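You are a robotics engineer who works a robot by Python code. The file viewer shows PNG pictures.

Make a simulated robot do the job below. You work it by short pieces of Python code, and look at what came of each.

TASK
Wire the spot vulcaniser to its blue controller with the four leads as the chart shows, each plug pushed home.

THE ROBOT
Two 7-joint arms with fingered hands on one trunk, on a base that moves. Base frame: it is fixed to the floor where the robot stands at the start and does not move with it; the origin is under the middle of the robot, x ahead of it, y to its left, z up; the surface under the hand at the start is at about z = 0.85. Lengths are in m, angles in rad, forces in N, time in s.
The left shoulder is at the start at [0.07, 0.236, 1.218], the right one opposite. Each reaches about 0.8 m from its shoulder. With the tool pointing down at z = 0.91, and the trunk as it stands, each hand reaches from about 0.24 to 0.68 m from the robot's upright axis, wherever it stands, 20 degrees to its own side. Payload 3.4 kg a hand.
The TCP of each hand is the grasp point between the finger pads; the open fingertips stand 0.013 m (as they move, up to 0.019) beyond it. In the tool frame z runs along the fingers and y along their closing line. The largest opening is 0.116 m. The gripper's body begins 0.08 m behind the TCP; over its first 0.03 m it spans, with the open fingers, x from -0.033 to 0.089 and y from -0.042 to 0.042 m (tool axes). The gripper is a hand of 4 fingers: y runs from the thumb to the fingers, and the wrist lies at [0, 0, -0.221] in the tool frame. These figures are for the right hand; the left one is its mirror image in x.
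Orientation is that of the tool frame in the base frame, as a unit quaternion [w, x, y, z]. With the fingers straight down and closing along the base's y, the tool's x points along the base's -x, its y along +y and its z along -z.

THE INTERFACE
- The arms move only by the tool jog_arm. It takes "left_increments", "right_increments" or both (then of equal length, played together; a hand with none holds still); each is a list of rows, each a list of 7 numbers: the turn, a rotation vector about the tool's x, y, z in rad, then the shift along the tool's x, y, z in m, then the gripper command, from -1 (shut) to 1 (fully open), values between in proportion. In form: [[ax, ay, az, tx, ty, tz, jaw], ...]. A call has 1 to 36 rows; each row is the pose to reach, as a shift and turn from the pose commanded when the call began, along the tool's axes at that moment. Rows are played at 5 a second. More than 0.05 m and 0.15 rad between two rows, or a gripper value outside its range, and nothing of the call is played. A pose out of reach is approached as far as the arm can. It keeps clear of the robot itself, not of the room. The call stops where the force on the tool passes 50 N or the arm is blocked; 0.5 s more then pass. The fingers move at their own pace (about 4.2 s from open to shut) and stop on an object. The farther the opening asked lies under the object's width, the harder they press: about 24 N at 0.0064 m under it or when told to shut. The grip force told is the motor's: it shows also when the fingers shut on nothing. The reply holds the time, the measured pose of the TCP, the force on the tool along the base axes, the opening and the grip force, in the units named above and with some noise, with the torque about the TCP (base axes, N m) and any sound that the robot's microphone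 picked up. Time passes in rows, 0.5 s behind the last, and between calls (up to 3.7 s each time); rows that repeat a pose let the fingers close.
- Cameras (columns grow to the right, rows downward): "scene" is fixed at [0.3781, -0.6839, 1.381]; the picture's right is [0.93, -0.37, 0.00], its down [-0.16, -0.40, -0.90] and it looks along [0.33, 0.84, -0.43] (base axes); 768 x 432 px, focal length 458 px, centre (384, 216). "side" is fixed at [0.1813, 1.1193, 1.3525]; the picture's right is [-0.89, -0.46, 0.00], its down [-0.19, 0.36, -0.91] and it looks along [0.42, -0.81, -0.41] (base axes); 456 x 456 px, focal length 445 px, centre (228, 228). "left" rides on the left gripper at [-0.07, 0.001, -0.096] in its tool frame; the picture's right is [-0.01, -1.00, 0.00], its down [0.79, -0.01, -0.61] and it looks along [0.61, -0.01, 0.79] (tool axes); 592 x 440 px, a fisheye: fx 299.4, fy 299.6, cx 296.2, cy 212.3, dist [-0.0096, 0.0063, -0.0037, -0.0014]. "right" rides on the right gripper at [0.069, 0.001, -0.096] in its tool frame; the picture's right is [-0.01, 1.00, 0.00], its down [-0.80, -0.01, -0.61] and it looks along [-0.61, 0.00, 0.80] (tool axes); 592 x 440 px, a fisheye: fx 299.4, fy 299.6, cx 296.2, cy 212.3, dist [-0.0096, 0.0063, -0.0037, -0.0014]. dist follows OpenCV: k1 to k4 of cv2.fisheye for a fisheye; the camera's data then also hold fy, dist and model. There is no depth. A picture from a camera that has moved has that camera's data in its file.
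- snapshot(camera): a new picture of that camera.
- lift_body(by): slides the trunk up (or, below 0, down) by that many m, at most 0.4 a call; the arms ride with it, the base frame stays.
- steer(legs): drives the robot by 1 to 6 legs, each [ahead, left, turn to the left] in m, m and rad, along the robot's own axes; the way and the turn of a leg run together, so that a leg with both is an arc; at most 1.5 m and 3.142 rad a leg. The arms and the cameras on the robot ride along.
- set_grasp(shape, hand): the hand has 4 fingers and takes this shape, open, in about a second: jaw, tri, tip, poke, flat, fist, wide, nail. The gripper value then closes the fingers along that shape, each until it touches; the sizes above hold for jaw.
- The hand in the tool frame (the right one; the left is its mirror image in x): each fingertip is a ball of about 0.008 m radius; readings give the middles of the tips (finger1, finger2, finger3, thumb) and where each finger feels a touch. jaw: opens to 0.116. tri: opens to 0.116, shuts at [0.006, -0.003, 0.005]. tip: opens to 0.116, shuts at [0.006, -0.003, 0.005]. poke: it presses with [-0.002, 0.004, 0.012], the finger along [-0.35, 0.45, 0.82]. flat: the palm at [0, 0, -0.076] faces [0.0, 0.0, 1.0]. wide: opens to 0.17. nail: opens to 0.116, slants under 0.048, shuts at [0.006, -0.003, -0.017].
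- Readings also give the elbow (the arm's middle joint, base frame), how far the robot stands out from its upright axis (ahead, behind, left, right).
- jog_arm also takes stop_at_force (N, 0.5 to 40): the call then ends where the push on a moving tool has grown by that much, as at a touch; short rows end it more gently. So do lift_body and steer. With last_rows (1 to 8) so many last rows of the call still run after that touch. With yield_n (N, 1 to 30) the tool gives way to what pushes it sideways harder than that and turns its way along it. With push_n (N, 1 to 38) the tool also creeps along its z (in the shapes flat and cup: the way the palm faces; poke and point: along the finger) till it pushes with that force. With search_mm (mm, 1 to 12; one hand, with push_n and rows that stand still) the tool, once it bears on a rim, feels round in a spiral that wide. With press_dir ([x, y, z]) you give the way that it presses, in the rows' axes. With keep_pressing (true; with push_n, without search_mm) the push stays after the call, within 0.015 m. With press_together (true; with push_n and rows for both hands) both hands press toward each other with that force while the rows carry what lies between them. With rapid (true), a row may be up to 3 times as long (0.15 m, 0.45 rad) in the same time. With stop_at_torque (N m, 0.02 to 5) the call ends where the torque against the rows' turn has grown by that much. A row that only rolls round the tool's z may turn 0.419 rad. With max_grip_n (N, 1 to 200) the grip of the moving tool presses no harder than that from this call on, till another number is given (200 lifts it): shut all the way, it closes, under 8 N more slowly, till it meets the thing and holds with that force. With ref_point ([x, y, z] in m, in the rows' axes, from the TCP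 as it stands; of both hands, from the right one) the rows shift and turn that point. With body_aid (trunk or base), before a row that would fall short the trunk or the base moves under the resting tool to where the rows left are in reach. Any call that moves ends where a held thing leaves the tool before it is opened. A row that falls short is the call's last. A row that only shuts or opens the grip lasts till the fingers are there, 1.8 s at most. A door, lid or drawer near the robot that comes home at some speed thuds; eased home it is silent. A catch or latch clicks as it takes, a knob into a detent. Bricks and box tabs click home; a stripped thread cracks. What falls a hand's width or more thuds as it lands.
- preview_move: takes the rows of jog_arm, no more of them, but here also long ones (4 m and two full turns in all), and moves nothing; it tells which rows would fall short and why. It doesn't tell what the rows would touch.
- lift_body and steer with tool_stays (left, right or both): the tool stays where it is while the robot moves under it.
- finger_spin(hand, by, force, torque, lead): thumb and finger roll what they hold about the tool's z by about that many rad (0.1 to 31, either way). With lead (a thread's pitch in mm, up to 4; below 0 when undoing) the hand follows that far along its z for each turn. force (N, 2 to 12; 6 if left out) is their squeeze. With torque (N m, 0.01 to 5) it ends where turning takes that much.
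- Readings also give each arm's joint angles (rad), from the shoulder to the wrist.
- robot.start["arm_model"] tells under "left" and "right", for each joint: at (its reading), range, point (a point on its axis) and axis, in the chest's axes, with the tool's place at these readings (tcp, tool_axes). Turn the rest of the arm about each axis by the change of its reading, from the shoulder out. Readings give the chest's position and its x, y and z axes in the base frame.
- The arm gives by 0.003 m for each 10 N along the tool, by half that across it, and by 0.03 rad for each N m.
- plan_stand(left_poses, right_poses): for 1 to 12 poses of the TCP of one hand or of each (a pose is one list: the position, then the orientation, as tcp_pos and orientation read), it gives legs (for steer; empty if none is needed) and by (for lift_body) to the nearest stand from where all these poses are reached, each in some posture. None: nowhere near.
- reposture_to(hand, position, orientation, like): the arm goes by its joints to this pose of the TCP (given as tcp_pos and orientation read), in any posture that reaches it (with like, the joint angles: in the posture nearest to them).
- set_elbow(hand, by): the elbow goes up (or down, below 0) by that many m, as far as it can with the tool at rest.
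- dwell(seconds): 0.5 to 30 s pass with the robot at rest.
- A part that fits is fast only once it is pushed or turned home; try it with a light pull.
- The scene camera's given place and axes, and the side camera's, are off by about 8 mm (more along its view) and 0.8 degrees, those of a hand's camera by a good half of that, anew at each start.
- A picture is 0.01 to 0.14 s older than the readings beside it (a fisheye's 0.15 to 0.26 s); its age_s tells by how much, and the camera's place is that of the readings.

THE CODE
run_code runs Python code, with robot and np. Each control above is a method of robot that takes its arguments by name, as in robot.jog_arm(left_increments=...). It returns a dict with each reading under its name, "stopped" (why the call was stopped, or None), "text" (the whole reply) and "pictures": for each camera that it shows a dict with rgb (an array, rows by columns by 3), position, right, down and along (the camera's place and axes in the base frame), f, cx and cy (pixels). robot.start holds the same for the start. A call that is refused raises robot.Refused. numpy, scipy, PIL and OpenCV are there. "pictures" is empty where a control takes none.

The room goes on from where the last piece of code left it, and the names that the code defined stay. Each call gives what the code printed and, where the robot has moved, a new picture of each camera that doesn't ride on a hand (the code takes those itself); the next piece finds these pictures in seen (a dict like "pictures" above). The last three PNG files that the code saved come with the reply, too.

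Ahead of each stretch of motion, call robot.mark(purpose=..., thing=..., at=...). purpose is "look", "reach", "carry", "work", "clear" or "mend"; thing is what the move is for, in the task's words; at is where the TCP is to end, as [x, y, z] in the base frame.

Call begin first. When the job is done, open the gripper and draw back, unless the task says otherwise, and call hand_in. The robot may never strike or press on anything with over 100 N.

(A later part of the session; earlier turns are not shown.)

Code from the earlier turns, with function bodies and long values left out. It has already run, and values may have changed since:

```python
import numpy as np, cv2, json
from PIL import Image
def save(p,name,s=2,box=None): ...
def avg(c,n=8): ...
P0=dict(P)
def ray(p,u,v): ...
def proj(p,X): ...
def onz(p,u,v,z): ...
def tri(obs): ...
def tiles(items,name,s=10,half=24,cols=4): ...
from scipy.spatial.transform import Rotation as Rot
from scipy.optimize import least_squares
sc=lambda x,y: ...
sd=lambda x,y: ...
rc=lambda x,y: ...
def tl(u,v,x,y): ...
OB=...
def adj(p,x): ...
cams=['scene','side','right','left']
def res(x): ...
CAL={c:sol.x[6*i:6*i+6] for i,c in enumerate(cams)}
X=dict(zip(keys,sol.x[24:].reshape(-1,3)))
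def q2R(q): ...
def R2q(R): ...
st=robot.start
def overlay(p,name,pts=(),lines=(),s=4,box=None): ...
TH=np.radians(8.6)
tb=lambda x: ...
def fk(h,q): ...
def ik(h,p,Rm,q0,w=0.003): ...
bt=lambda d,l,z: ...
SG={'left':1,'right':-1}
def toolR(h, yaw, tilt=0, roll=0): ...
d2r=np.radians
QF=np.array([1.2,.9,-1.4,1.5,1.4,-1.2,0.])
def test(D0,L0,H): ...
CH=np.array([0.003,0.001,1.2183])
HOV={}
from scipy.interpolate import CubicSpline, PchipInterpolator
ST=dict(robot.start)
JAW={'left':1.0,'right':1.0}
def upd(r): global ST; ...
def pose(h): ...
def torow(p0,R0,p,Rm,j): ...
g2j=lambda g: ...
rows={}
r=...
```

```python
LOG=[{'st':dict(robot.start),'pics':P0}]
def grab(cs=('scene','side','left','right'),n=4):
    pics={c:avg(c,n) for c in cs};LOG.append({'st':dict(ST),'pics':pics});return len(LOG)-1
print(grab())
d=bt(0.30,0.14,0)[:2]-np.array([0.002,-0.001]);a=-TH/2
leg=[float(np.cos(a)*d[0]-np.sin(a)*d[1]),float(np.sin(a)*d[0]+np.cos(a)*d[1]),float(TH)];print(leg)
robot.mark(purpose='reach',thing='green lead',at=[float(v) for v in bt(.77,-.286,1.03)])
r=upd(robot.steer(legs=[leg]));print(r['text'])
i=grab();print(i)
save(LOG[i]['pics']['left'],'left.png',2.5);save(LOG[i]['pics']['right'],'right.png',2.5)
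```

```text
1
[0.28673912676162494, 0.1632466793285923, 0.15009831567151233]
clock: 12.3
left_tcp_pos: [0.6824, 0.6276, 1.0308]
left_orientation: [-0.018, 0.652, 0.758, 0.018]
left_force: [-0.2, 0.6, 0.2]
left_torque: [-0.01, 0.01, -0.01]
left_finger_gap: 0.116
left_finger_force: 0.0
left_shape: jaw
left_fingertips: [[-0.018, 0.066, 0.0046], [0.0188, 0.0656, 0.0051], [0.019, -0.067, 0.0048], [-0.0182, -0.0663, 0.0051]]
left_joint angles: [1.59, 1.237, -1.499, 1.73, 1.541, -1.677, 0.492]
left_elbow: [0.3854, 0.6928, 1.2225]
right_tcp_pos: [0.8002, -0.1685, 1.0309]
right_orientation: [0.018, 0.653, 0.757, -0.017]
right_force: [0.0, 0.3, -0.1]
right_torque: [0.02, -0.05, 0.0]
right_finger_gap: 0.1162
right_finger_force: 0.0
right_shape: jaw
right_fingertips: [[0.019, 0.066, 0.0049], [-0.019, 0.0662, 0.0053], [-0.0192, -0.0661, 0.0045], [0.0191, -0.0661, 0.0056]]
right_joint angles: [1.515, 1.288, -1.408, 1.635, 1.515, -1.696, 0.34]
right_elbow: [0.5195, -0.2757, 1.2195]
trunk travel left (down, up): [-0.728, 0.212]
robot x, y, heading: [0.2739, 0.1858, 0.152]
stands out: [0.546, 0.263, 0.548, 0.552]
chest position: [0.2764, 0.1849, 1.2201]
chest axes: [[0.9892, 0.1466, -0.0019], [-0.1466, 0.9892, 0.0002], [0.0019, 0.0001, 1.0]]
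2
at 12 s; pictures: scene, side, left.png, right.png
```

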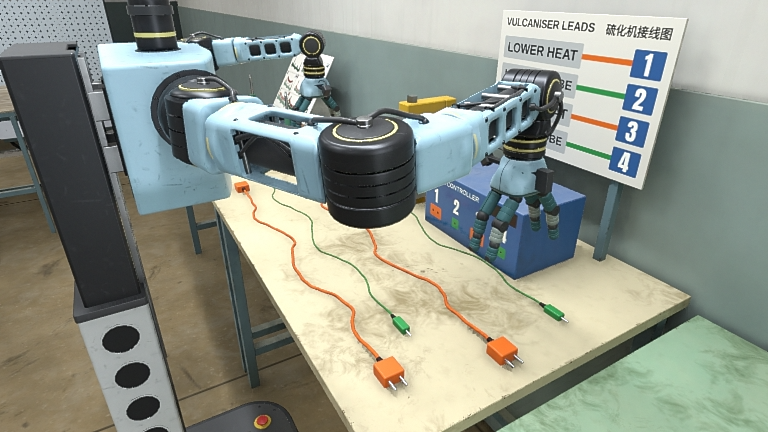

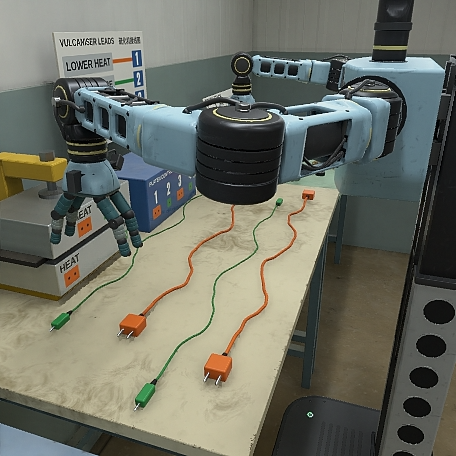

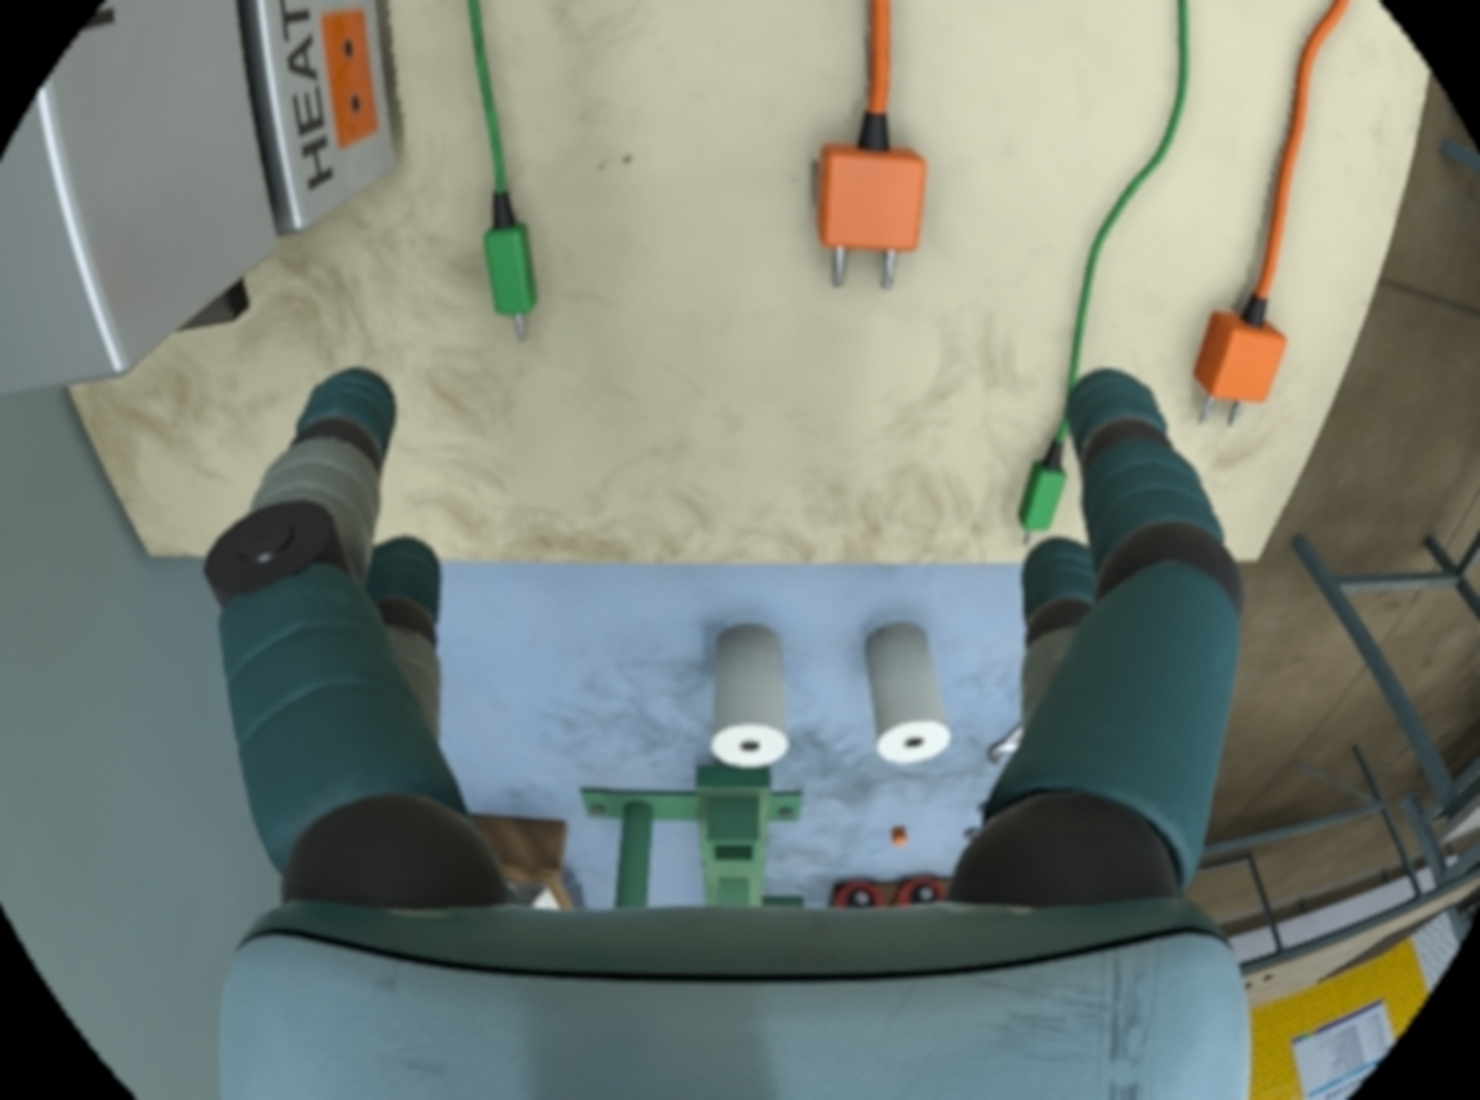

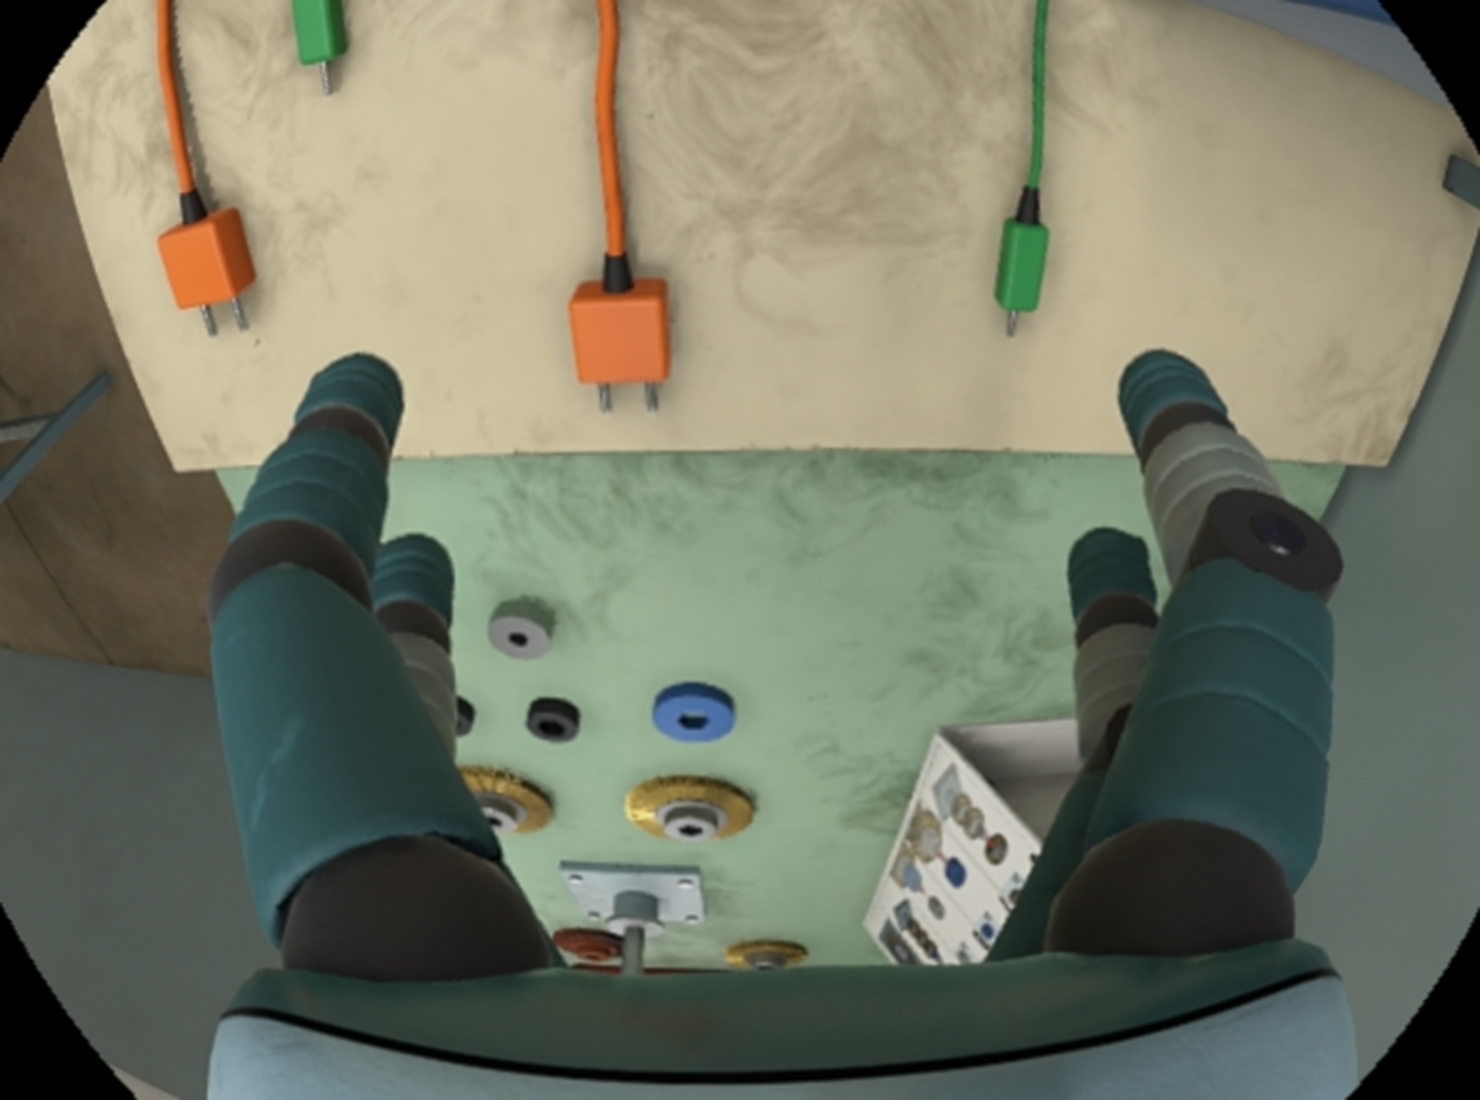

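```python
save(LOG[1]['pics']['left'],'a.png',2.5,(0,0,592,300));save(LOG[1]['pics']['right'],'b.png',2.5,(0,0,592,300))
def tipsW(s,h): return np.array(s[h+'_tcp_pos'])+np.array(s[h+'_fingertips'])@q2R(s[h+'_orientation']).T
it=[]
for h in ['left','right']:
    p=LOG[2]['pics'][h];uv=proj(p,tipsW(LOG[2]['st'],h));print(h,uv)
    it+=[(p,int(round(u)),int(round(v))) for u,v in uv]
    for i in range(3):
        s=LOG[i]['st'];p=LOG[i]['pics'][h];Rm=q2R(s[h+'_orientation']);print(Rm.T@(p['position']-s[h+'_tcp_pos']),Rm.T@p['right'],Rm.T@p['along'])
tiles(it,'c.png',s=6,half=32)
```

```text
left [[142.6832 167.8775]
 [165.0455 235.3753]
 [441.7559 237.2576]
 [464.0678 169.9101]]
[-0.0703  0.     -0.0948] [-0.0095 -1.      0.001 ] [ 0.6092 -0.0049  0.7931]
[-0.0698  0.0006 -0.0937] [-0.0073 -0.9999  0.0003] [ 0.6056 -0.0041  0.7957]
[-0.0706  0.004  -0.0933] [-0.0083 -1.     -0.0009] [ 0.6084 -0.0058  0.7936]
right [[457.5978 163.9149]
 [435.3211 233.4155]
 [159.7117 236.1528]
 [137.333  164.6225]]
[ 0.0688  0.0004 -0.0951] [-0.0062  1.     -0.001 ] [-0.6073 -0.0029  0.7945]
[ 0.0692  0.0017 -0.0943] [-0.01    1.      0.0016] [-0.6069 -0.0074  0.7948]
[ 0.0699  0.0002 -0.0944] [-0.0064  1.      0.0003] [-0.6063 -0.0041  0.7951]
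at 12 s; pictures: a.png, b.png, c.png
```

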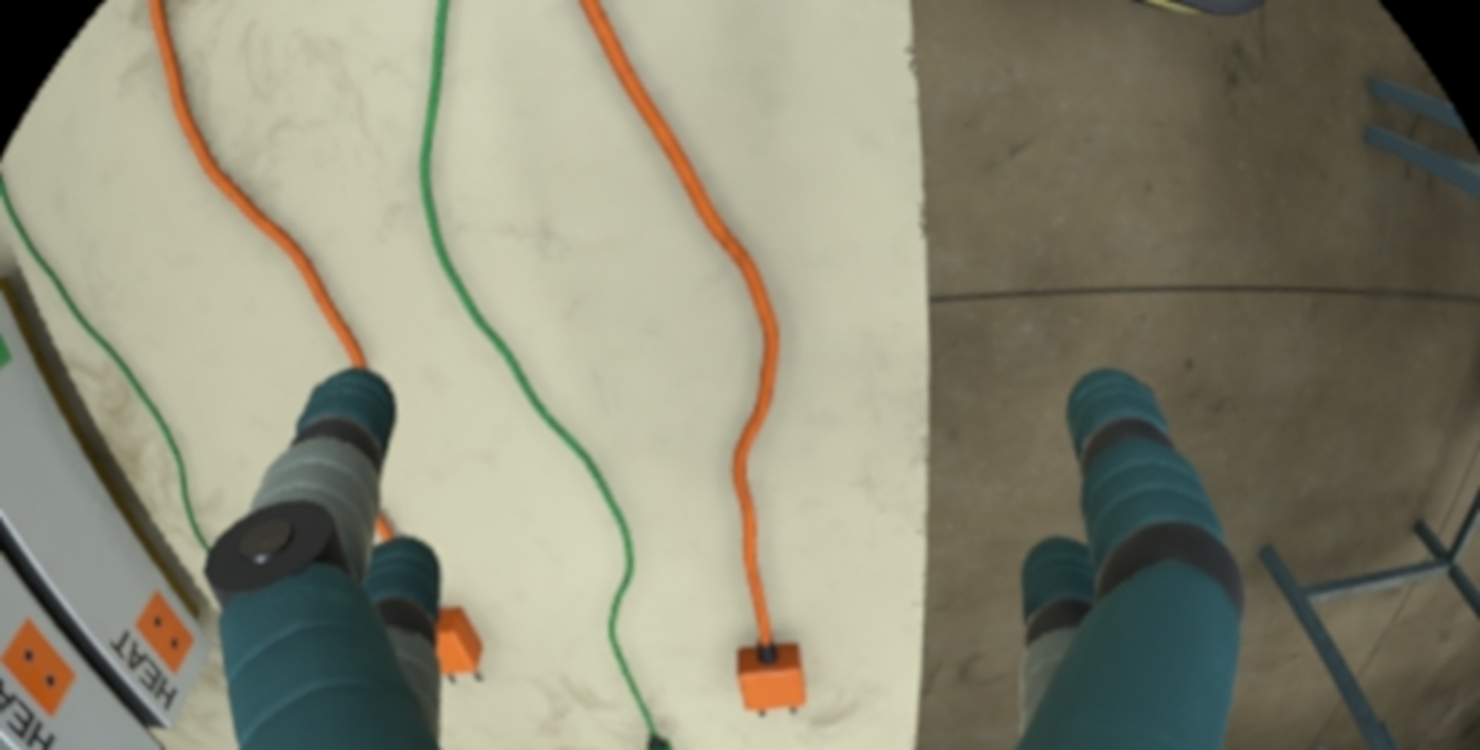

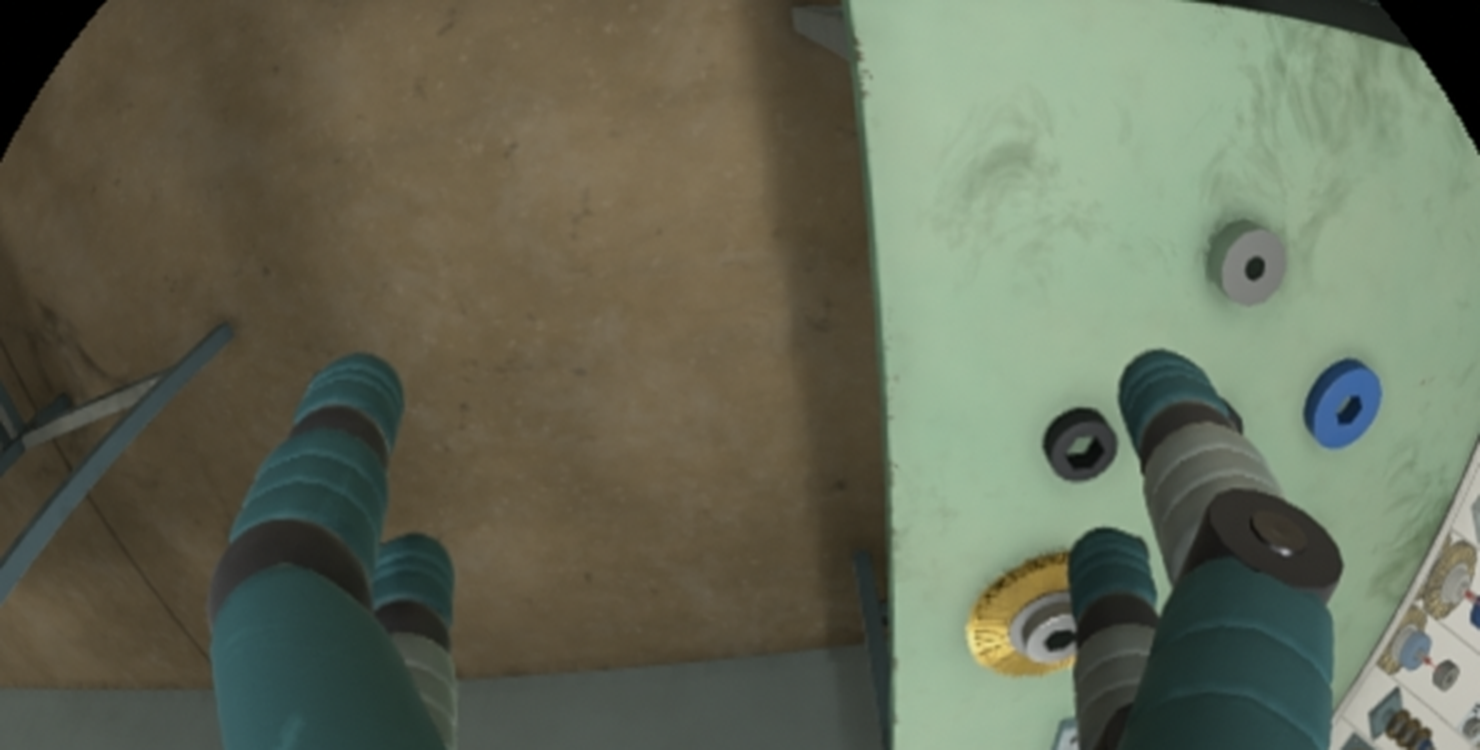

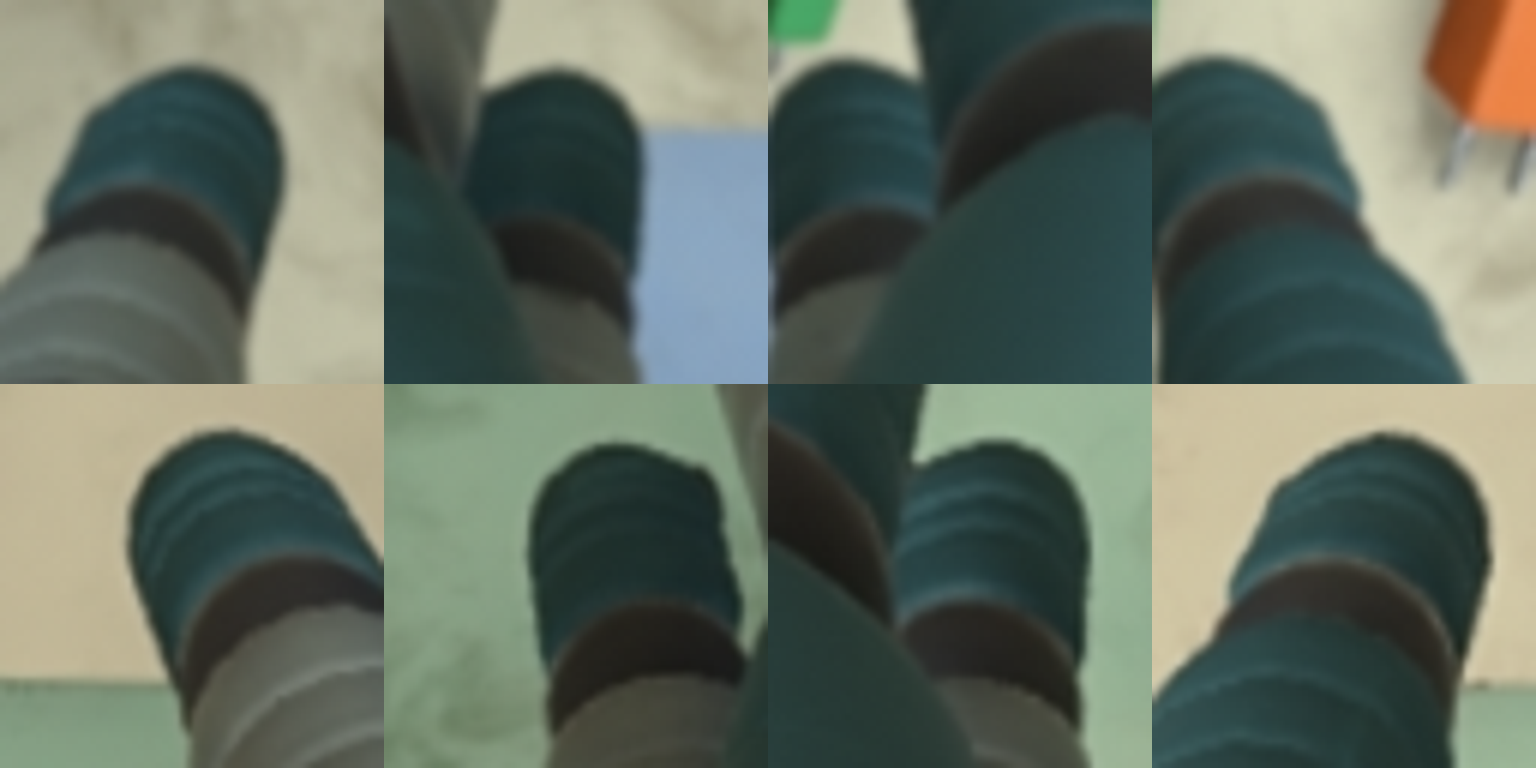

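```python
for h in ['left','right']:
    print(LOG[2]['pics'][h]['position'])
    for _ in range(4):
        p=robot.snapshot(camera=h)['pictures'][h];print(h,p['position'],p['right'],p['along'],p['age_s'])
    a=cv2.cvtColor(LOG[2]['pics'][h]['rgb'].astype(np.float32),cv2.COLOR_RGB2GRAY)[10:140,170:420];b=cv2.cvtColor(np.asarray(p['rgb']).astype(np.float32),cv2.COLOR_RGB2GRAY)[10:140,170:420]
    print(cv2.phaseCorrelate(a,b))
print(robot.preview_move(left_increments=[[0,0,0,0,0,0,1]],right_increments=[[0,0,0,0,0,0,1]])['text'])
print(tipsW(ST,'left'),tipsW(ST,'right'))
```

```text
[0.6973 0.5538 1.1204]
left [0.6973 0.5538 1.1204] [-0.9875 -0.1577 -0.0033] [-0.0997  0.6402 -0.7617] 0.183
left [0.6973 0.5538 1.1204] [-0.9875 -0.1577 -0.0033] [-0.0997  0.6402 -0.7617] 0.183
left [0.6973 0.5538 1.1204] [-0.9875 -0.1577 -0.0033] [-0.0997  0.6402 -0.7617] 0.183
left [0.6973 0.5538 1.1204] [-0.9875 -0.1577 -0.0033] [-0.0997  0.6402 -0.7617] 0.183
((-0.019894143484620486, 0.48219923998797753), 0.9916381462944879)
[ 0.7897 -0.0948  1.1217]
right [ 0.7897 -0.0948  1.1217] [ 0.9901  0.1403 -0.0022] [ 0.0888 -0.6388 -0.7641] 0.209
right [ 0.7897 -0.0948  1.1217] [ 0.9901  0.1403 -0.0022] [ 0.0888 -0.6388 -0.7641] 0.209
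right [ 0.7897 -0.0948  1.1217] [ 0.9901  0.1403 -0.0022] [ 0.0888 -0.6388 -0.7641] 0.209
right [ 0.7897 -0.0948  1.1217] [ 0.9901  0.1403 -0.0022] [ 0.0888 -0.6388 -0.7641] 0.209
((0.01899475740056289, 0.5053594104193735), 0.9914358034487124)
every row is in reach
left fingertips at the last pose, as now bent (base frame): [[0.751, 0.619, 1.024], [0.745, 0.657, 1.026], [0.615, 0.637, 1.026], [0.621, 0.6, 1.024]]
right fingertips at the last pose, as now bent (base frame): [[0.864, -0.14, 1.024], [0.869, -0.178, 1.026], [0.739, -0.197, 1.026], [0.733, -0.16, 1.024]]
[[0.7503 0.6199 1.0255]
 [0.7444 0.6562 1.0269]
 [0.6133 0.6366 1.0267]
 [0.6195 0.6    1.0245]] [[ 0.8627 -0.1403  1.0249]
 [ 0.8685 -0.1778  1.0264]
 [ 0.7377 -0.1974  1.0275]
 [ 0.732  -0.1596  1.0245]]
at 12 s; pictures: scene, side
```

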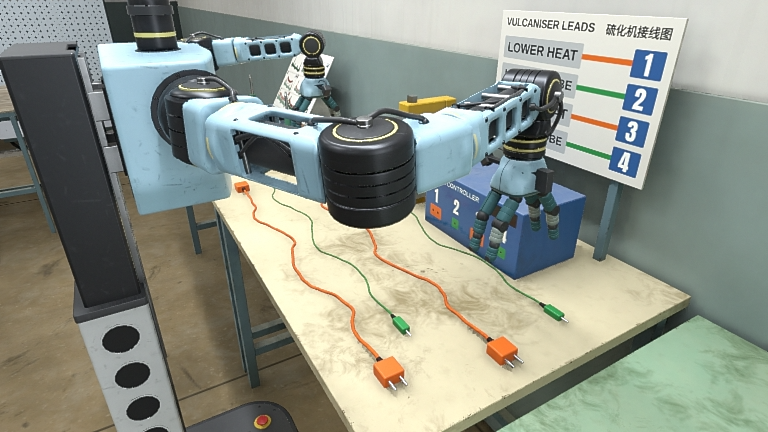

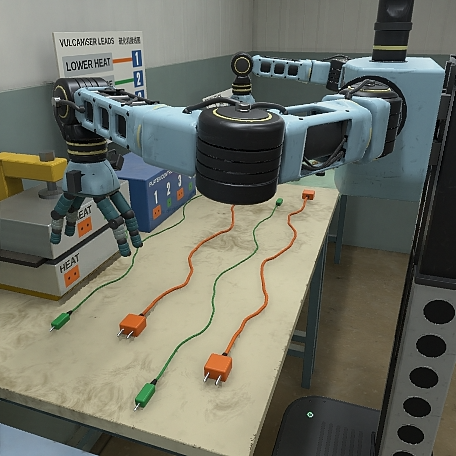

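```python
import time
NOM={}
for h,pos in [('left',[-.0702,.001,-.0945]),('right',[.0692,.001,-.0947])]:
    Ms=[]
    for i in range(3):
        s=LOG[i]['st'];p=LOG[i]['pics'][h];Ms.append(q2R(s[h+'_orientation']).T@np.stack([p['right'],p['down'],p['along']],1))
    NOM[h]=(np.array(pos),Rot.from_matrix(Ms).mean().as_matrix())
def toolpose(i,h):
    L=LOG[i];s=L['st'];ps=[np.array(s[h+'_tcp_pos'])];Rs=[q2R(s[h+'_orientation'])]
    if h in L['pics']:
        p=L['pics'][h];Rm=Rot.from_matrix(np.stack([p['right'],p['down'],p['along']],1)).as_matrix()@NOM[h][1].T
        Rs.append(Rm);ps.append(p['position']-Rm@NOM[h][0])
    return np.average(ps,0,[1,.6][:len(ps)]),Rot.from_matrix(Rs).mean().as_matrix()
def cam(i,c,cal=None,dv=None,tp=None):
    cal=CAL if cal is None else cal;p=LOG[i]['pics'][c]
    if c in('scene','side'): return adj(p,cal[c])
    t,Rm=tp if tp is not None else toolpose(i,c)
    if dv is not None: t=t+dv[:3];Rm=Rot.from_rotvec(dv[3:]).as_matrix()@Rm
    M=Rm@Rot.from_rotvec(cal[c][3:]).as_matrix()@NOM[c][1];q=dict(p)
    q['position']=t+Rm@(NOM[c][0]+cal[c][:3]);q['right'],q['down'],q['along']=M.T;return q
I0=(np.zeros(3),np.eye(3))
OBS=[(0,c,k,uv,.4 if c!='left' else 1) for k in OB for c,uv in OB[k].items()]
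def add(i,c,s,d,sig=.5,o=(0,0)):
    for k,(x,y) in d.items(): OBS.append((i,c,k,(o[0]+x/s,o[1]+y/s),sig))
add(2,'left',2.5,dict(LHr=(348,48),LHl=(356,103),vFTL=(121,371),DL=(508,270),CL=(874,202),AL=(1248,364),BL=(1045,499),tBL=(149,557),tFL=(1257,560),w1=(750,746),w2=(914,742)))
add(2,'right',2.5,dict(DR=(1026,267),CR=(620,335),AR=(198,266),tFR=(176,471),tBR=(1387,466),grey=(518,639),blue=(693,720),blk1=(551,725)))
add(1,'left',2.5,dict(LHr=(158,622),LHl=(174,643),UHr=(29,656),UHl=(50,680),AL=(773,693)))
add(1,'right',2.5,dict(grey=(1255,268),blue=(1349,409),blk2=(1083,449)))
add(0,'right',2,dict(grey=(252,284),blk1=(191,300),blk2=(166,240),tFR=(304,86),tBR=(492,589)),.7)
add(0,'side',3,dict(grey=(885,528),blue=(825,507),blk1=(900,511),blk2=(961,517),tFR=(1018,569)),.7)
add(0,'scene',2,dict(w2=(513,301),w1=(568,292),tFL=(405,364),tBR=(1382,593)),.7)
add(0,'left',2,dict(tFL=(121,190)),.8)
TIPS=[(2,'left',j,uv) for j,uv in enumerate([(142.7,162.7),(161.8,228.3),(423,228.8),(442.7,163.2)])]+[(2,'right',j,uv) for j,uv in enumerate([(463.7,156),(441.5,225.2),(167.2,227.5),(145.2,157.5)])]
FIX=[(0,'side','left',0,(280+516/8,641/8)),(0,'side','left',1,(280+694/8,651/8)),(0,'side','left',2,(280+809/8,597/8)),(0,'side','right',1,(280+147/8,496/8)),(0,'side','right',0,(280+263/8,497/8)),(0,'side','right',3,(280+383/8,474/8)),(0,'scene','right',3,(280+456/8,708/8)),(0,'scene','right',2,(280+692/8,690/8)),(0,'scene','right',0,(280+250/8,577/8))]
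SAMEZ=[('AR','CR'),('AR','AL'),('AR','CL'),('BR','DR'),('BR','BL'),('BR','DL'),('C1l','C4'),('C1r','C4'),('C3l','C4'),('C3r','C4'),('C2','C4'),('LHl','LP'),('LHr','LP'),('UHl','UP'),('UHr','UP'),('cFTL','cBTR'),('cFTR','cBTL'),('cFBL','cFBR'),('tFL','tFR'),('tBL','tFR'),('tBR','tFR')]
def BA():
    global CAL,DV
    ks=sorted({o[2] for o in OBS});views=sorted({(o[0],o[1]) for o in OBS if o[1] in SG})
    TP={v:toolpose(*v) for v in views};allv=sorted({(o[0],o[1]) for o in OBS})
    x0=[]
    for k in ks:
        ob=[(LOG[o[0]]['pics'][o[1]],*o[3]) for o in OBS if o[2]==k]
        x0.append(X[k] if k in X else tri(ob)[0] if len(ob)>1 else onz(*ob[0],.845))
    n=24+6*len(views);ix={k:j for j,k in enumerate(ks)}
    grp={v:[o for o in OBS if (o[0],o[1])==v] for v in allv}
    FW=[(lambda t:t[0]+t[1]@np.array(LOG[i]['st'][h+'_fingertips'][j]))(toolpose(i,h)) for i,c,h,j,uv in FIX]
    def f(x):
        cal={c:x[6*i:6*i+6] for i,c in enumerate(cams)};dv={v:x[24+6*i:30+6*i] for i,v in enumerate(views)};Xs=x[n:].reshape(-1,3);r=[]
        for i,c in enumerate(cams):
            s=1 if i<2 else .55;r+=[cal[c][:3]/(.006*s),cal[c][3:]/(.009*s)]
        for v in views: r+=[dv[v][:3]/.0008,dv[v][3:]/.0015]
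        for v in allv:
            cm=cam(*v,cal,dv.get(v),TP.get(v));g=grp[v]
            r.append(((proj(cm,Xs[[ix[o[2]] for o in g]])-np.array([o[3] for o in g]))/np.array([o[4] for o in g])[:,None]).ravel())
        for i,h,j,uv in TIPS: r.append((proj(cam(i,h,cal,None,I0),LOG[i]['st'][h+'_fingertips'][j])[0]-uv)/.9)
        for (i,c,h,j,uv),w in zip(FIX,FW): r.append((proj(cam(i,c,cal),w)[0]-uv)/.9)
        r.append([(Xs[ix[a],2]-Xs[ix[b],2])/.0005 for a,b in SAMEZ])
        return np.concatenate(r)
    s=least_squares(f,np.r_[np.zeros(n),np.ravel(x0)],loss='soft_l1',x_scale=1e-3,max_nfev=30)
    CAL={c:s.x[6*i:6*i+6] for i,c in enumerate(cams)};DV={v:s.x[24+6*i:30+6*i] for i,v in enumerate(views)}
    X.update(dict(zip(ks,s.x[n:].reshape(-1,3))))
    for k in ['UH','LH','C1','C3']: X[k]=(X[k+'l']+X[k+'r'])/2
    print('cost',s.cost,len(s.fun),np.abs(s.fun).max());print(CAL)
t=time.time();BA();print(time.time()-t,DV)
for k in sorted(X): print(k,tb(X[k]))
```

```text
cost 40.705162868021816 355 2.421204974448827
{'scene': array([-0.0033,  0.0056, -0.0018, -0.007 ,  0.0025,  0.0012]), 'side': array([ 0.0002, -0.0018, -0.0017, -0.001 ,  0.001 ,  0.0038]), 'right': array([-0.0011, -0.0053, -0.0015, -0.0065, -0.0084, -0.0017]), 'left': array([-0.0031, -0.0026, -0.008 ,  0.004 ,  0.0014,  0.0032])}
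3.4474759101867676 {(0, 'left'): array([-0.0001,  0.0001,  0.0001,  0.0003,  0.0001,  0.0003]), (0, 'right'): array([ 0.0009,  0.0004,  0.0002,  0.0006, -0.0007,  0.0005]), (1, 'left'): array([-0.    , -0.0007, -0.0013, -0.0011,  0.    ,  0.    ]), (1, 'right'): array([-0.    ,  0.0002, -0.0002,  0.0002,  0.0002,  0.0001]), (2, 'left'): array([-0.0002,  0.0002,  0.0003,  0.0011,  0.0009, -0.001 ]), (2, 'right'): array([ 0.0003, -0.0007, -0.0002,  0.0002, -0.0002, -0.0003])}
AL [0.5391 0.5614 0.871 ]
AR [ 0.5378 -0.2829  0.871 ]
BL [0.6219 0.6466 0.8634]
BR [ 0.6138 -0.1968  0.8634]
C1 [0.8891 0.0831 0.8964]
C1l [0.8891 0.0922 0.8965]
C1r [0.8891 0.074  0.8964]
C2 [0.8894 0.0074 0.8965]
C3 [ 0.8891 -0.0686  0.8965]
C3l [ 0.889  -0.0596  0.8967]
C3r [ 0.8893 -0.0776  0.8964]
C4 [ 0.8887 -0.1445  0.8965]
CL [0.7208 0.5088 0.871 ]
CR [ 0.7169 -0.3344  0.871 ]
DL [0.856  0.5362 0.8635]
DR [ 0.8703 -0.3064  0.8633]
LH [0.8894 0.4492 0.8992]
LHl [0.8894 0.4587 0.8992]
LHr [0.8894 0.4398 0.8992]
LP [0.8896 0.2499 0.8992]
UH [0.8894 0.3894 0.9814]
UHl [0.8895 0.3988 0.9814]
UHr [0.8893 0.38   0.9814]
UP [0.8895 0.3094 0.9813]
blk1 [ 0.6277 -0.6371  0.8338]
blk2 [ 0.549  -0.6379  0.8324]
blue [ 0.7276 -0.6268  0.8345]
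cBTL [1.0666 0.1274 0.9989]
cBTR [ 1.0677 -0.1878  0.9998]
cFBL [0.8909 0.1261 0.8542]
cFBR [ 0.8913 -0.1888  0.8542]
cFTL [0.8903 0.127  0.9994]
cFTR [ 0.8907 -0.1879  0.9988]
grey [ 0.6285 -0.5382  0.8406]
tBL [1.1524 0.6998 0.8518]
tBR [ 1.1471 -0.3996  0.8518]
tFL [0.4521 0.6984 0.8518]
tFR [ 0.4507 -0.399   0.8518]
vFTL [0.8917 0.4877 1.0241]
vFTR [0.8913 0.2088 1.0233]
w1 [0.7607 0.8204 0.8813]
w2 [0.6606 0.8202 0.8811]
at 12 s; pictures: none, as the robot has not moved
```

```python
from scipy.ndimage import map_coordinates, gaussian_filter
from scipy.spatial import ConvexHull
ZT=0.8497
DIM={'g':dict(L=.034,W=.014,H=.014,pin=.014,ys=[0]),'o':dict(L=.034,W=.036,H=.022,pin=.018,ys=[-.0095,.0095])}
# plug frame: origin at the middle of its front face, x toward the pins, z up
def corners(d,r=0): return np.array([[x,y,z] for x in(-d['L']+r,-r) for y in(-d['W']/2+r,d['W']/2-r) for z in(-d['H']/2+r,d['H']/2-r)])
def wire(d,t,Rm):
    c=corners(d)@Rm.T+t;L=[[c[a],c[b]] for a in range(8) for b in range(a+1,8) if bin(a^b).count('1')==1]
    return L+[[t+Rm@[0,y,0],t+Rm@[d['pin'],y,0]] for y in d['ys']]
def score(p,kind):
    a=np.asarray(p['rgb'],float);return gaussian_filter((a[...,1]-a[...,0]) if kind=='g' else (a[...,0]-a[...,1]),.6)
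def edges(p,kind,d,t,Rm,rng,r=.002,mask=None):
    sco=score(p,kind);c=corners(d,r);uv=proj(p,c@Rm.T+t);hv=ConvexHull(uv).vertices;out=[]
    for a,b in zip(hv,np.roll(hv,-1)):
        e=uv[b]-uv[a];ln=np.linalg.norm(e);n=np.array([e[1],-e[0]])/ln
        for s in np.linspace(.05,.95,max(2,int(ln/1.5))):
            q=c[a]+s*(c[b]-c[a]);w=Rm@q+t;u=proj(p,w)[0]+n*r*p['f']/np.linalg.norm(w-p['position'])
            if not(2<u[0]<sco.shape[1]-2 and 2<u[1]<sco.shape[0]-2):continue
            if mask is not None and mask(u):continue
            ts=np.arange(-rng,rng+.01,.1);g=lambda o:map_coordinates(sco,[u[1]-.5+(ts+o)*n[1],u[0]-.5+(ts+o)*n[0]],order=1,mode='nearest')
            gr=g(-1)-g(1);j=gr.argmax()
            if gr[j]>12 and 0<j<len(ts)-1:
                wt=np.clip(gr-.7*gr[j],0,None)*(np.abs(ts-ts[j])<2);out.append((q,u+n*(wt@ts/wt.sum()),n))
    return [np.array(z) for z in zip(*out)]
def fitplug(p,kind,model,x0,sig,rngs=(6,4,3,3),mask=None,pins=()):
    x=np.array(x0,float);x0=x.copy()
    for rng in rngs:
        Q,U,N=edges(p,kind,*model(x),rng,mask=mask)
        def f(x):
            d,t,Rm=model(x);d0=model(xx)[0];r=.002
            sc_=np.array([(d['L']-2*r)/(d0['L']-2*r),(d['W']-2*r)/(d0['W']-2*r),(d['H']-2*r)/(d0['H']-2*r)])
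            W=((Q+[r,0,0])*sc_-[r,0,0])@Rm.T+t
            ex=[(proj(p,t+Rm@[d['pin'],y,0])[0]-uv)/.25 for y,uv in pins]
            return np.concatenate([(((proj(p,W)-U)*N).sum(1)+r*p['f']/np.linalg.norm(W-p['position'],axis=1))/.5,(x-x0)/sig]+ex)
        xx=x.copy();s=least_squares(f,x,loss='soft_l1',x_scale=sig);x=s.x
    return x,len(Q),np.median(np.abs(s.fun[:len(Q)]))*.5
Rz=lambda a:Rot.from_euler('z',a).as_matrix()
KIND=dict(A='o',B='g',C='o',D='g');PL={}
ims=[]
for k in ['DL','CL','BL','AL','DR','CR','BR','AR']:
    h='left' if k[1]=='L' else 'right';p=cam(2,h,dv=DV[(2,h)]);d0=DIM[KIND[k[0]]]
    def model(x):
        d=dict(d0,L=x[3],W=x[4],H=x[5]);Rm=Rz(x[2]);return d,np.array([x[0],x[1],ZT+d['H']/2])+Rm@[d['L']/2,0,0],Rm
    x,n,e=fitplug(p,KIND[k[0]],model,[*X[k][:2],TH+SG[h]*np.pi/2,d0['L'],d0['W'],d0['H']],np.array([.003,.003,.2,.003,.003,.001]))
    print(k,tb(np.r_[x[:2],0]),np.degrees(x[2]-TH).round(1),x[3:],n,e);PL[k]=x[:3]
    u,v=proj(p,X[k])[0].astype(int);ims.append(overlay(p,None,lines=wire(*model(x)),s=4,box=(u-48,v-48,u+48,v+48)))
def sheet(ims,name,cols=4):
    w=max(i.width for i in ims);hh=max(i.height for i in ims);out=Image.new('RGB',(w*min(cols,len(ims)),hh*((len(ims)+cols-1)//cols)))
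    for i,im in enumerate(ims): out.paste(im,((i%cols)*w,(i//cols)*hh))
    out.save(name)
sheet(ims,'a.png')
def handwire(t,Rm,h):
    s=SG[h];L=[]
    for (x0,x1,y,z0,z1) in [(-.033,.033,.042,-.123,-.08),(.033,.05,.009,-.125,-.09)]:
        c=np.array([[s*x,yy,z] for x in(x0,x1) for yy in(-y,y) for z in(z0,z1)])@Rm.T+t
        L+=[[c[a],c[b]] for a in range(8) for b in range(a+1,8) if bin(a^b).count('1')==1]
    return L
sheet([overlay(cam(2,'scene'),None,tipsW(ST,'right'),handwire(*toolpose(2,'right'),'right'),6,(455,140,585,270)),overlay(cam(2,'side'),None,tipsW(ST,'left'),handwire(*toolpose(2,'left'),'left'),6,(30,135,160,265))],'b.png')
```

```text
DL [0.8578 0.5393 0.    ] 91.5 [0.0335 0.014  0.0125] 52 0.12159739070147424
CL [0.7201 0.5102 0.    ] 89.5 [0.0349 0.0351 0.0216] 92 0.10326371996651362
BL [0.617  0.6543 0.    ] 89.5 [0.0333 0.0132 0.0086] 36 0.09480945621048054
AL [0.5366 0.5631 0.    ] 89.6 [0.0352 0.0346 0.022 ] 66 0.05439572126704506
DR [ 0.8713 -0.309   0.    ] -89.0 [0.0336 0.0145 0.0131] 53 0.07587914379613259
CR [ 0.7156 -0.3367  0.    ] -90.4 [0.0354 0.0347 0.0222] 80 0.09002676971840051
BR [ 0.6114 -0.1979  0.    ] -90.4 [0.0345 0.015  0.0141] 37 0.03800452807256183
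AR [ 0.5347 -0.2842  0.    ] -89.2 [0.0352 0.035  0.0218] 75 0.1304914138938884
at 12 s; pictures: a.png, b.png
```

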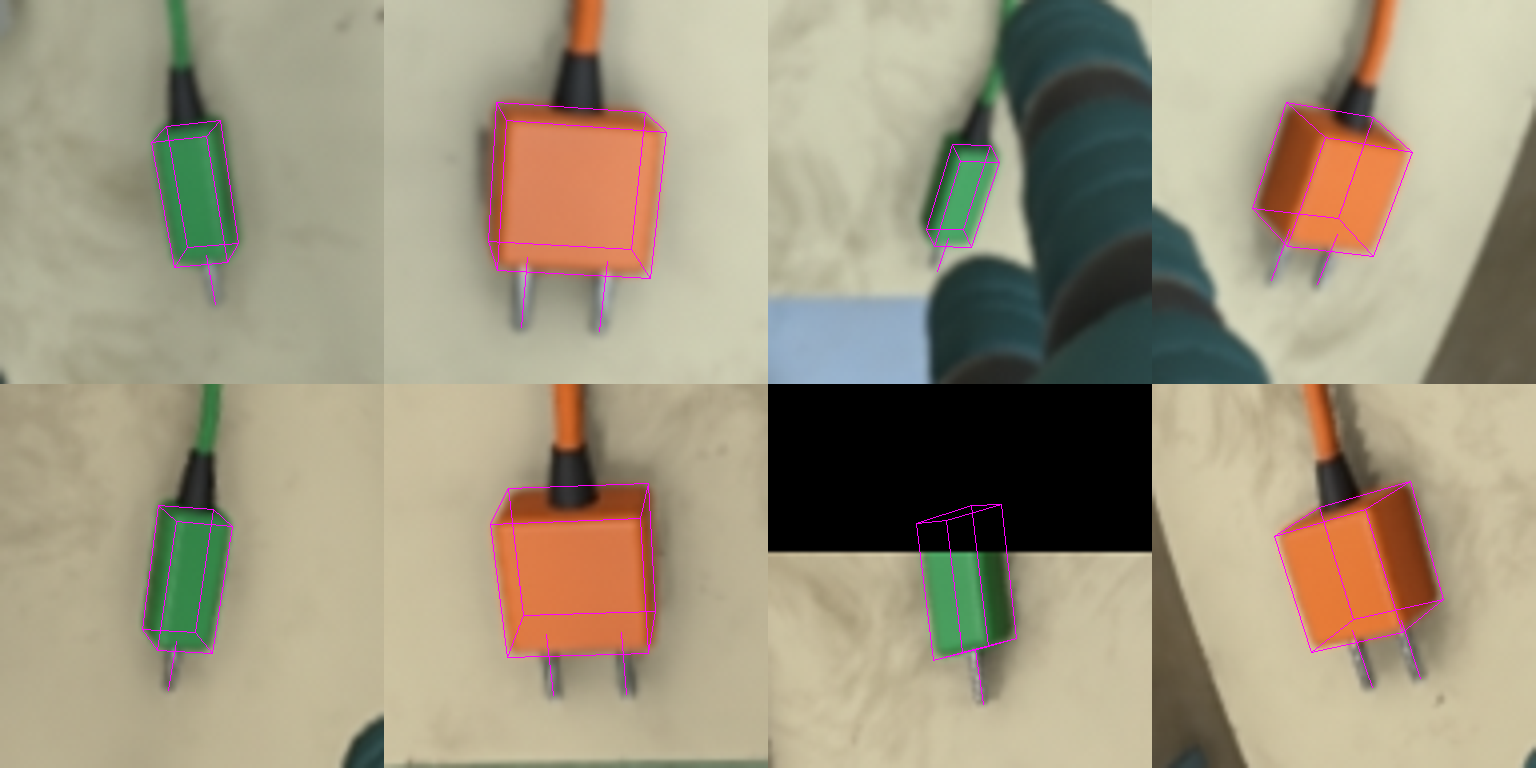

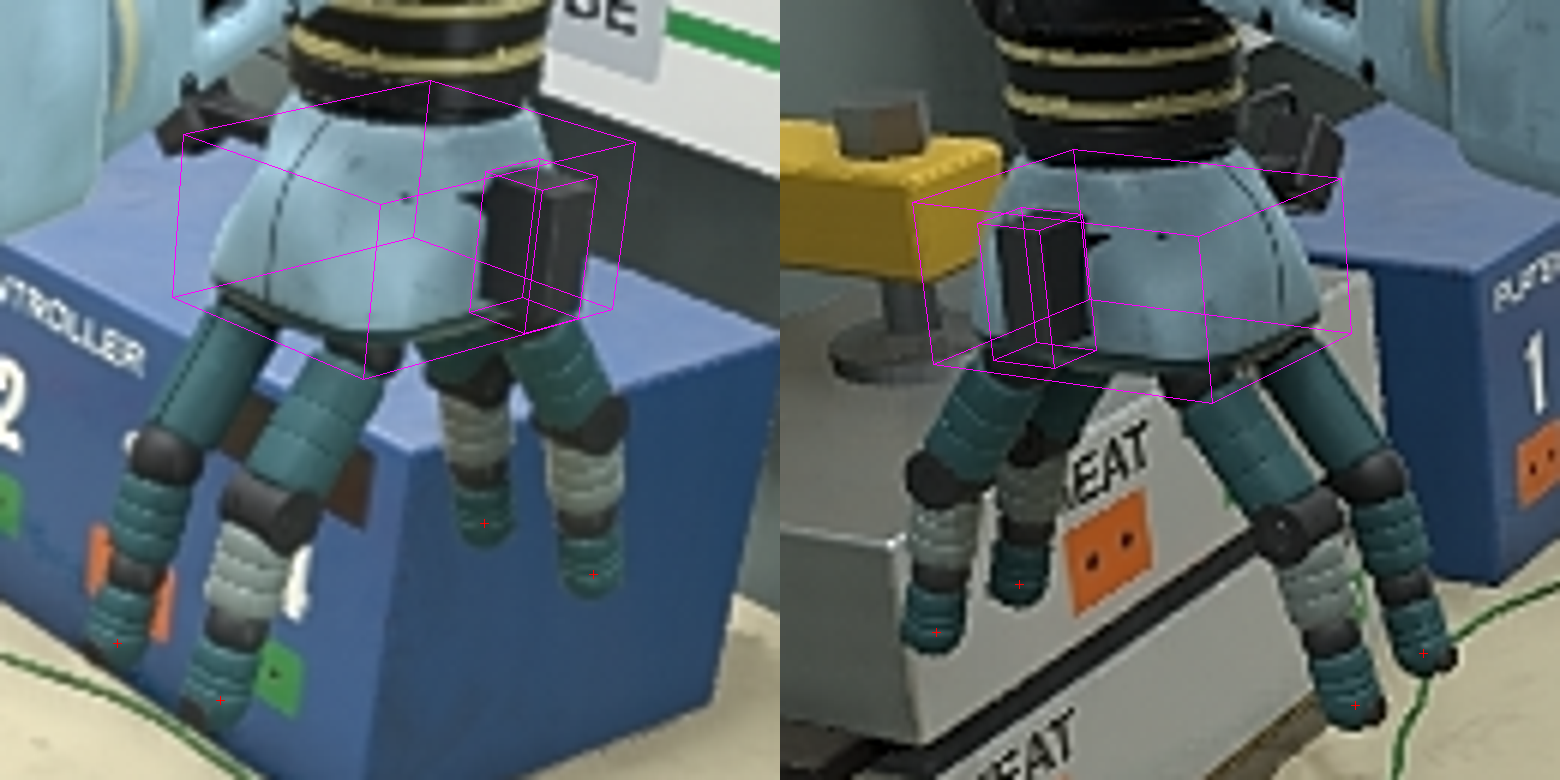

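```python
DIM['o'].update(L=.035,W=.035);DIM['g'].update(L=.034,W=.0145,H=.014)
def score(p,kind):
    a=np.asarray(p['rgb'],float);s=(a[...,1]-a[...,0])/np.sqrt(a[...,1]+a[...,0]+20)*14
    return gaussian_filter(s if kind=='g' else -s,.6)
def fit_table(i,h,k,dv=None,zt=None,mask=None,s=4,half=60):
    p=cam(i,h,dv=dv);d=DIM[KIND[k[0]]];zt=ZT if zt is None else zt
    def model(x):
        Rm=Rz(x[2]);return d,np.array([x[0],x[1],zt+d['H']/2])+Rm@[d['L']/2,0,0],Rm
    x,n,e=fitplug(p,KIND[k[0]],model,PL[k],np.array([.004,.004,.1]),mask=mask)
    print(k,tb(np.r_[x[:2],0]),np.degrees(x[2]-TH).round(1),n,round(e,2))
    u,v=proj(p,np.r_[x[:2],zt+.01])[0].astype(int)
    return x,overlay(p,None,lines=wire(*model(x)),s=s,box=(u-half,v-half,u+half,v+half))
for k in PL:
    h='left' if k[1]=='L' else 'right';PL[k]=fit_table(2,h,k,DV[(2,h)])[0]
rng_=np.random.default_rng(0)
def cmdposes(n=8):
    D_={h:[] for h in SG}
    for _ in range(n):
        sh=rng_.uniform(-.04,.04,3);row=[[0,0,0,*map(float,sh),0]]
        r=robot.preview_move(left_increments=row,right_increments=row)
        for h in SG: D_[h].append((np.array(ST[h+'_fingertips'])+sh,np.array(r[h+' fingertips at the last pose, as now bent (base frame)'])))
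    out={}
    for h in SG:
        a=np.vstack([x for x,_ in D_[h]]);b=np.vstack([y for _,y in D_[h]])
        Rm=Rot.align_vectors(b-b.mean(0),a-a.mean(0))[0].as_matrix();out[h]=(b.mean(0)-Rm@a.mean(0),Rm)
    return out
def ypr(h,Rm):
    M=Rz(-TH)@Rm@toolR(h,0).T;y,p,r=Rot.from_matrix(M).as_euler('ZYX');return np.degrees([y,-p,r]).round(2)
def build(h,wps,n,CP,jaw,ts=None,ease=True):
    p0,R0=CP[h];V=[np.zeros(6)]+[np.array(torow(p0,R0,p,Rm,0)[:6]) for p,Rm in wps];V=np.array(V)
    if ts is None:
        dl=np.maximum(np.linalg.norm(np.diff(V[:,3:],axis=0),axis=1),.15*np.linalg.norm(np.diff(V[:,:3],axis=0),axis=1))+1e-6;ts=np.r_[0,np.cumsum(dl**.75)];ts/=ts[-1]
    u=np.linspace(0,1,n+1)[1:];s=(.25*u+.75*(3*u**2-2*u**3)) if ease else u
    W=PchipInterpolator(ts,V)(s);js=jaw if hasattr(jaw,'__len__') else [jaw]*n
    return [[*map(float,w),float(j)] for w,j in zip(W,js)]
def show(r,hs=('left','right')):
    print('t',r.get('clock'),'stopped:',r['stopped'])
    for h in hs: print(h,tb(np.array(r[h+'_tcp_pos'])),ypr(h,q2R(r[h+'_orientation'])),'F',tb(np.array(r[h+'_force'])).round(1),'gap',r[h+'_finger_gap'],'grip',r[h+'_finger_force'],'\n  tips',r[h+'_fingertips'],'\n  q',r[h+'_joint angles'])
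    for k,v in r.items():
        if k not in robot.start: print(' ',k,':',v)
def move(W,n,jaw={},ts=None,dry=False,CP=None,hold=0,ease=True,**kw):
    CP=CP or cmdposes();a={}
    for h in W:
        a[h+'_increments']=build(h,W[h],n,CP,jaw.get(h,JAW[h]),ts,ease);a[h+'_increments']+=[a[h+'_increments'][-1]]*hold
    pv=robot.preview_move(**a)['text']
    if 'every row is in reach' not in pv or dry: print('NOT MOVED',pv);return None
    r=upd(robot.jog_arm(**a,**kw))
    for h in W: JAW[h]=a[h+'_increments'][-1][6]
    show(r,list(W));return r
def grasp_pose(h,k,g,tilt,ztip,tipz=.007,side=0):
    # front finger pair g behind the plug's face, its middle at height ztip
    x,y,yaw=PL[k];d=DIM[KIND[k[0]]];Rm=toolR(h,yaw,d2r(tilt))
    c=np.array([x,y,ztip])+Rz(yaw)@[d['L']/2-g,side,0]
    return c-Rm@[SG[h]*.019,0,tipz],Rm
fl=lambda v:[float(round(x,4)) for x in v]
CP=cmdposes()
for h in SG: print(h,tb(CP[h][0]),ypr(h,CP[h][1]),tb(pose(h)[0]),ypr(h,pose(h)[1]))
gl=grasp_pose('left','DL',.026,2,ZT+.035,.010,side=.015);gr=grasp_pose('right','DR',.021,0,ZT+.035,.009)
print(tb(gl[0]),tb(gr[0]))
robot.mark(purpose='reach',thing='green lead, both plugs',at=fl(gr[0]))
r=move({'left':[(bt(.815,.524,.965),gl[1]),gl],'right':[(bt(.845,-.29,.965),gr[1]),gr]},17,jaw={'left':g2j(.048),'right':g2j(.028)},CP=CP)
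i=grab();print(i)
sheet([overlay(cam(i,h),None,tipsW(ST,h),s=2,box=(100,40,500,400)) for h in SG],'a.png')
```

```text
DL [0.8573 0.5386 0.    ] 91.0 54 0.41
CL [0.7203 0.5101 0.    ] 89.5 92 0.19
BL [0.6195 0.6506 0.    ] 92.2 41 0.94
AL [0.5364 0.5633 0.    ] 88.9 71 0.23
DR [ 0.871  -0.3084  0.    ] -89.1 55 0.26
CR [ 0.7157 -0.3369  0.    ] -90.3 82 0.14
BR [ 0.6113 -0.1981  0.    ] -90.0 37 0.11
AR [ 0.5348 -0.2841  0.    ] -89.7 74 0.17
left [0.7697 0.5183 1.0298] [90.01  3.04 -0.19] [0.7686 0.5185 1.0308] [90.    2.91 -0.22]
right [ 0.7669 -0.2866  1.0301] [-90.13   2.85  -0.04] [ 0.766  -0.2863  1.0309] [-90.16   2.83  -0.13]
[0.8429 0.51   0.894 ] [ 0.8707 -0.2854  0.8937]
t 16.6 stopped: None
left [0.8422 0.5154 0.895 ] [91.8   1.57 -0.63] F [-0.7  7.6  3.3] gap 0.0476 grip 0.1 
  tips [[-0.0188, 0.0321, 0.005], [0.0195, 0.0311, 0.0046], [0.0181, -0.0315, 0.0035], [-0.0186, -0.0316, 0.004]] 
  q [1.367, 0.944, -1.59, 1.281, 1.477, -1.36, 0.384]
right [ 0.8699 -0.2849  0.8943] [-89.19   0.09   0.07] F [-0.6  0.3 -0.2] gap 0.0259 grip 0.0 
  tips [[0.0184, 0.0222, 0.0053], [-0.0192, 0.0227, 0.0044], [-0.0192, -0.0231, 0.0045], [0.0189, -0.0213, 0.0047]] 
  q [1.295, 0.82, -1.426, 0.89, 1.463, -1.407, 0.047]
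  left_touch : [[-0.0258, 0.048, -0.0453], None, None, None]
  left joints allow a turn about the tool's z of : [3.316, -2.618]
  right joints allow a turn about the tool's z of : [2.967, -2.967]
3
at 17 s; pictures: scene, side, a.png
```

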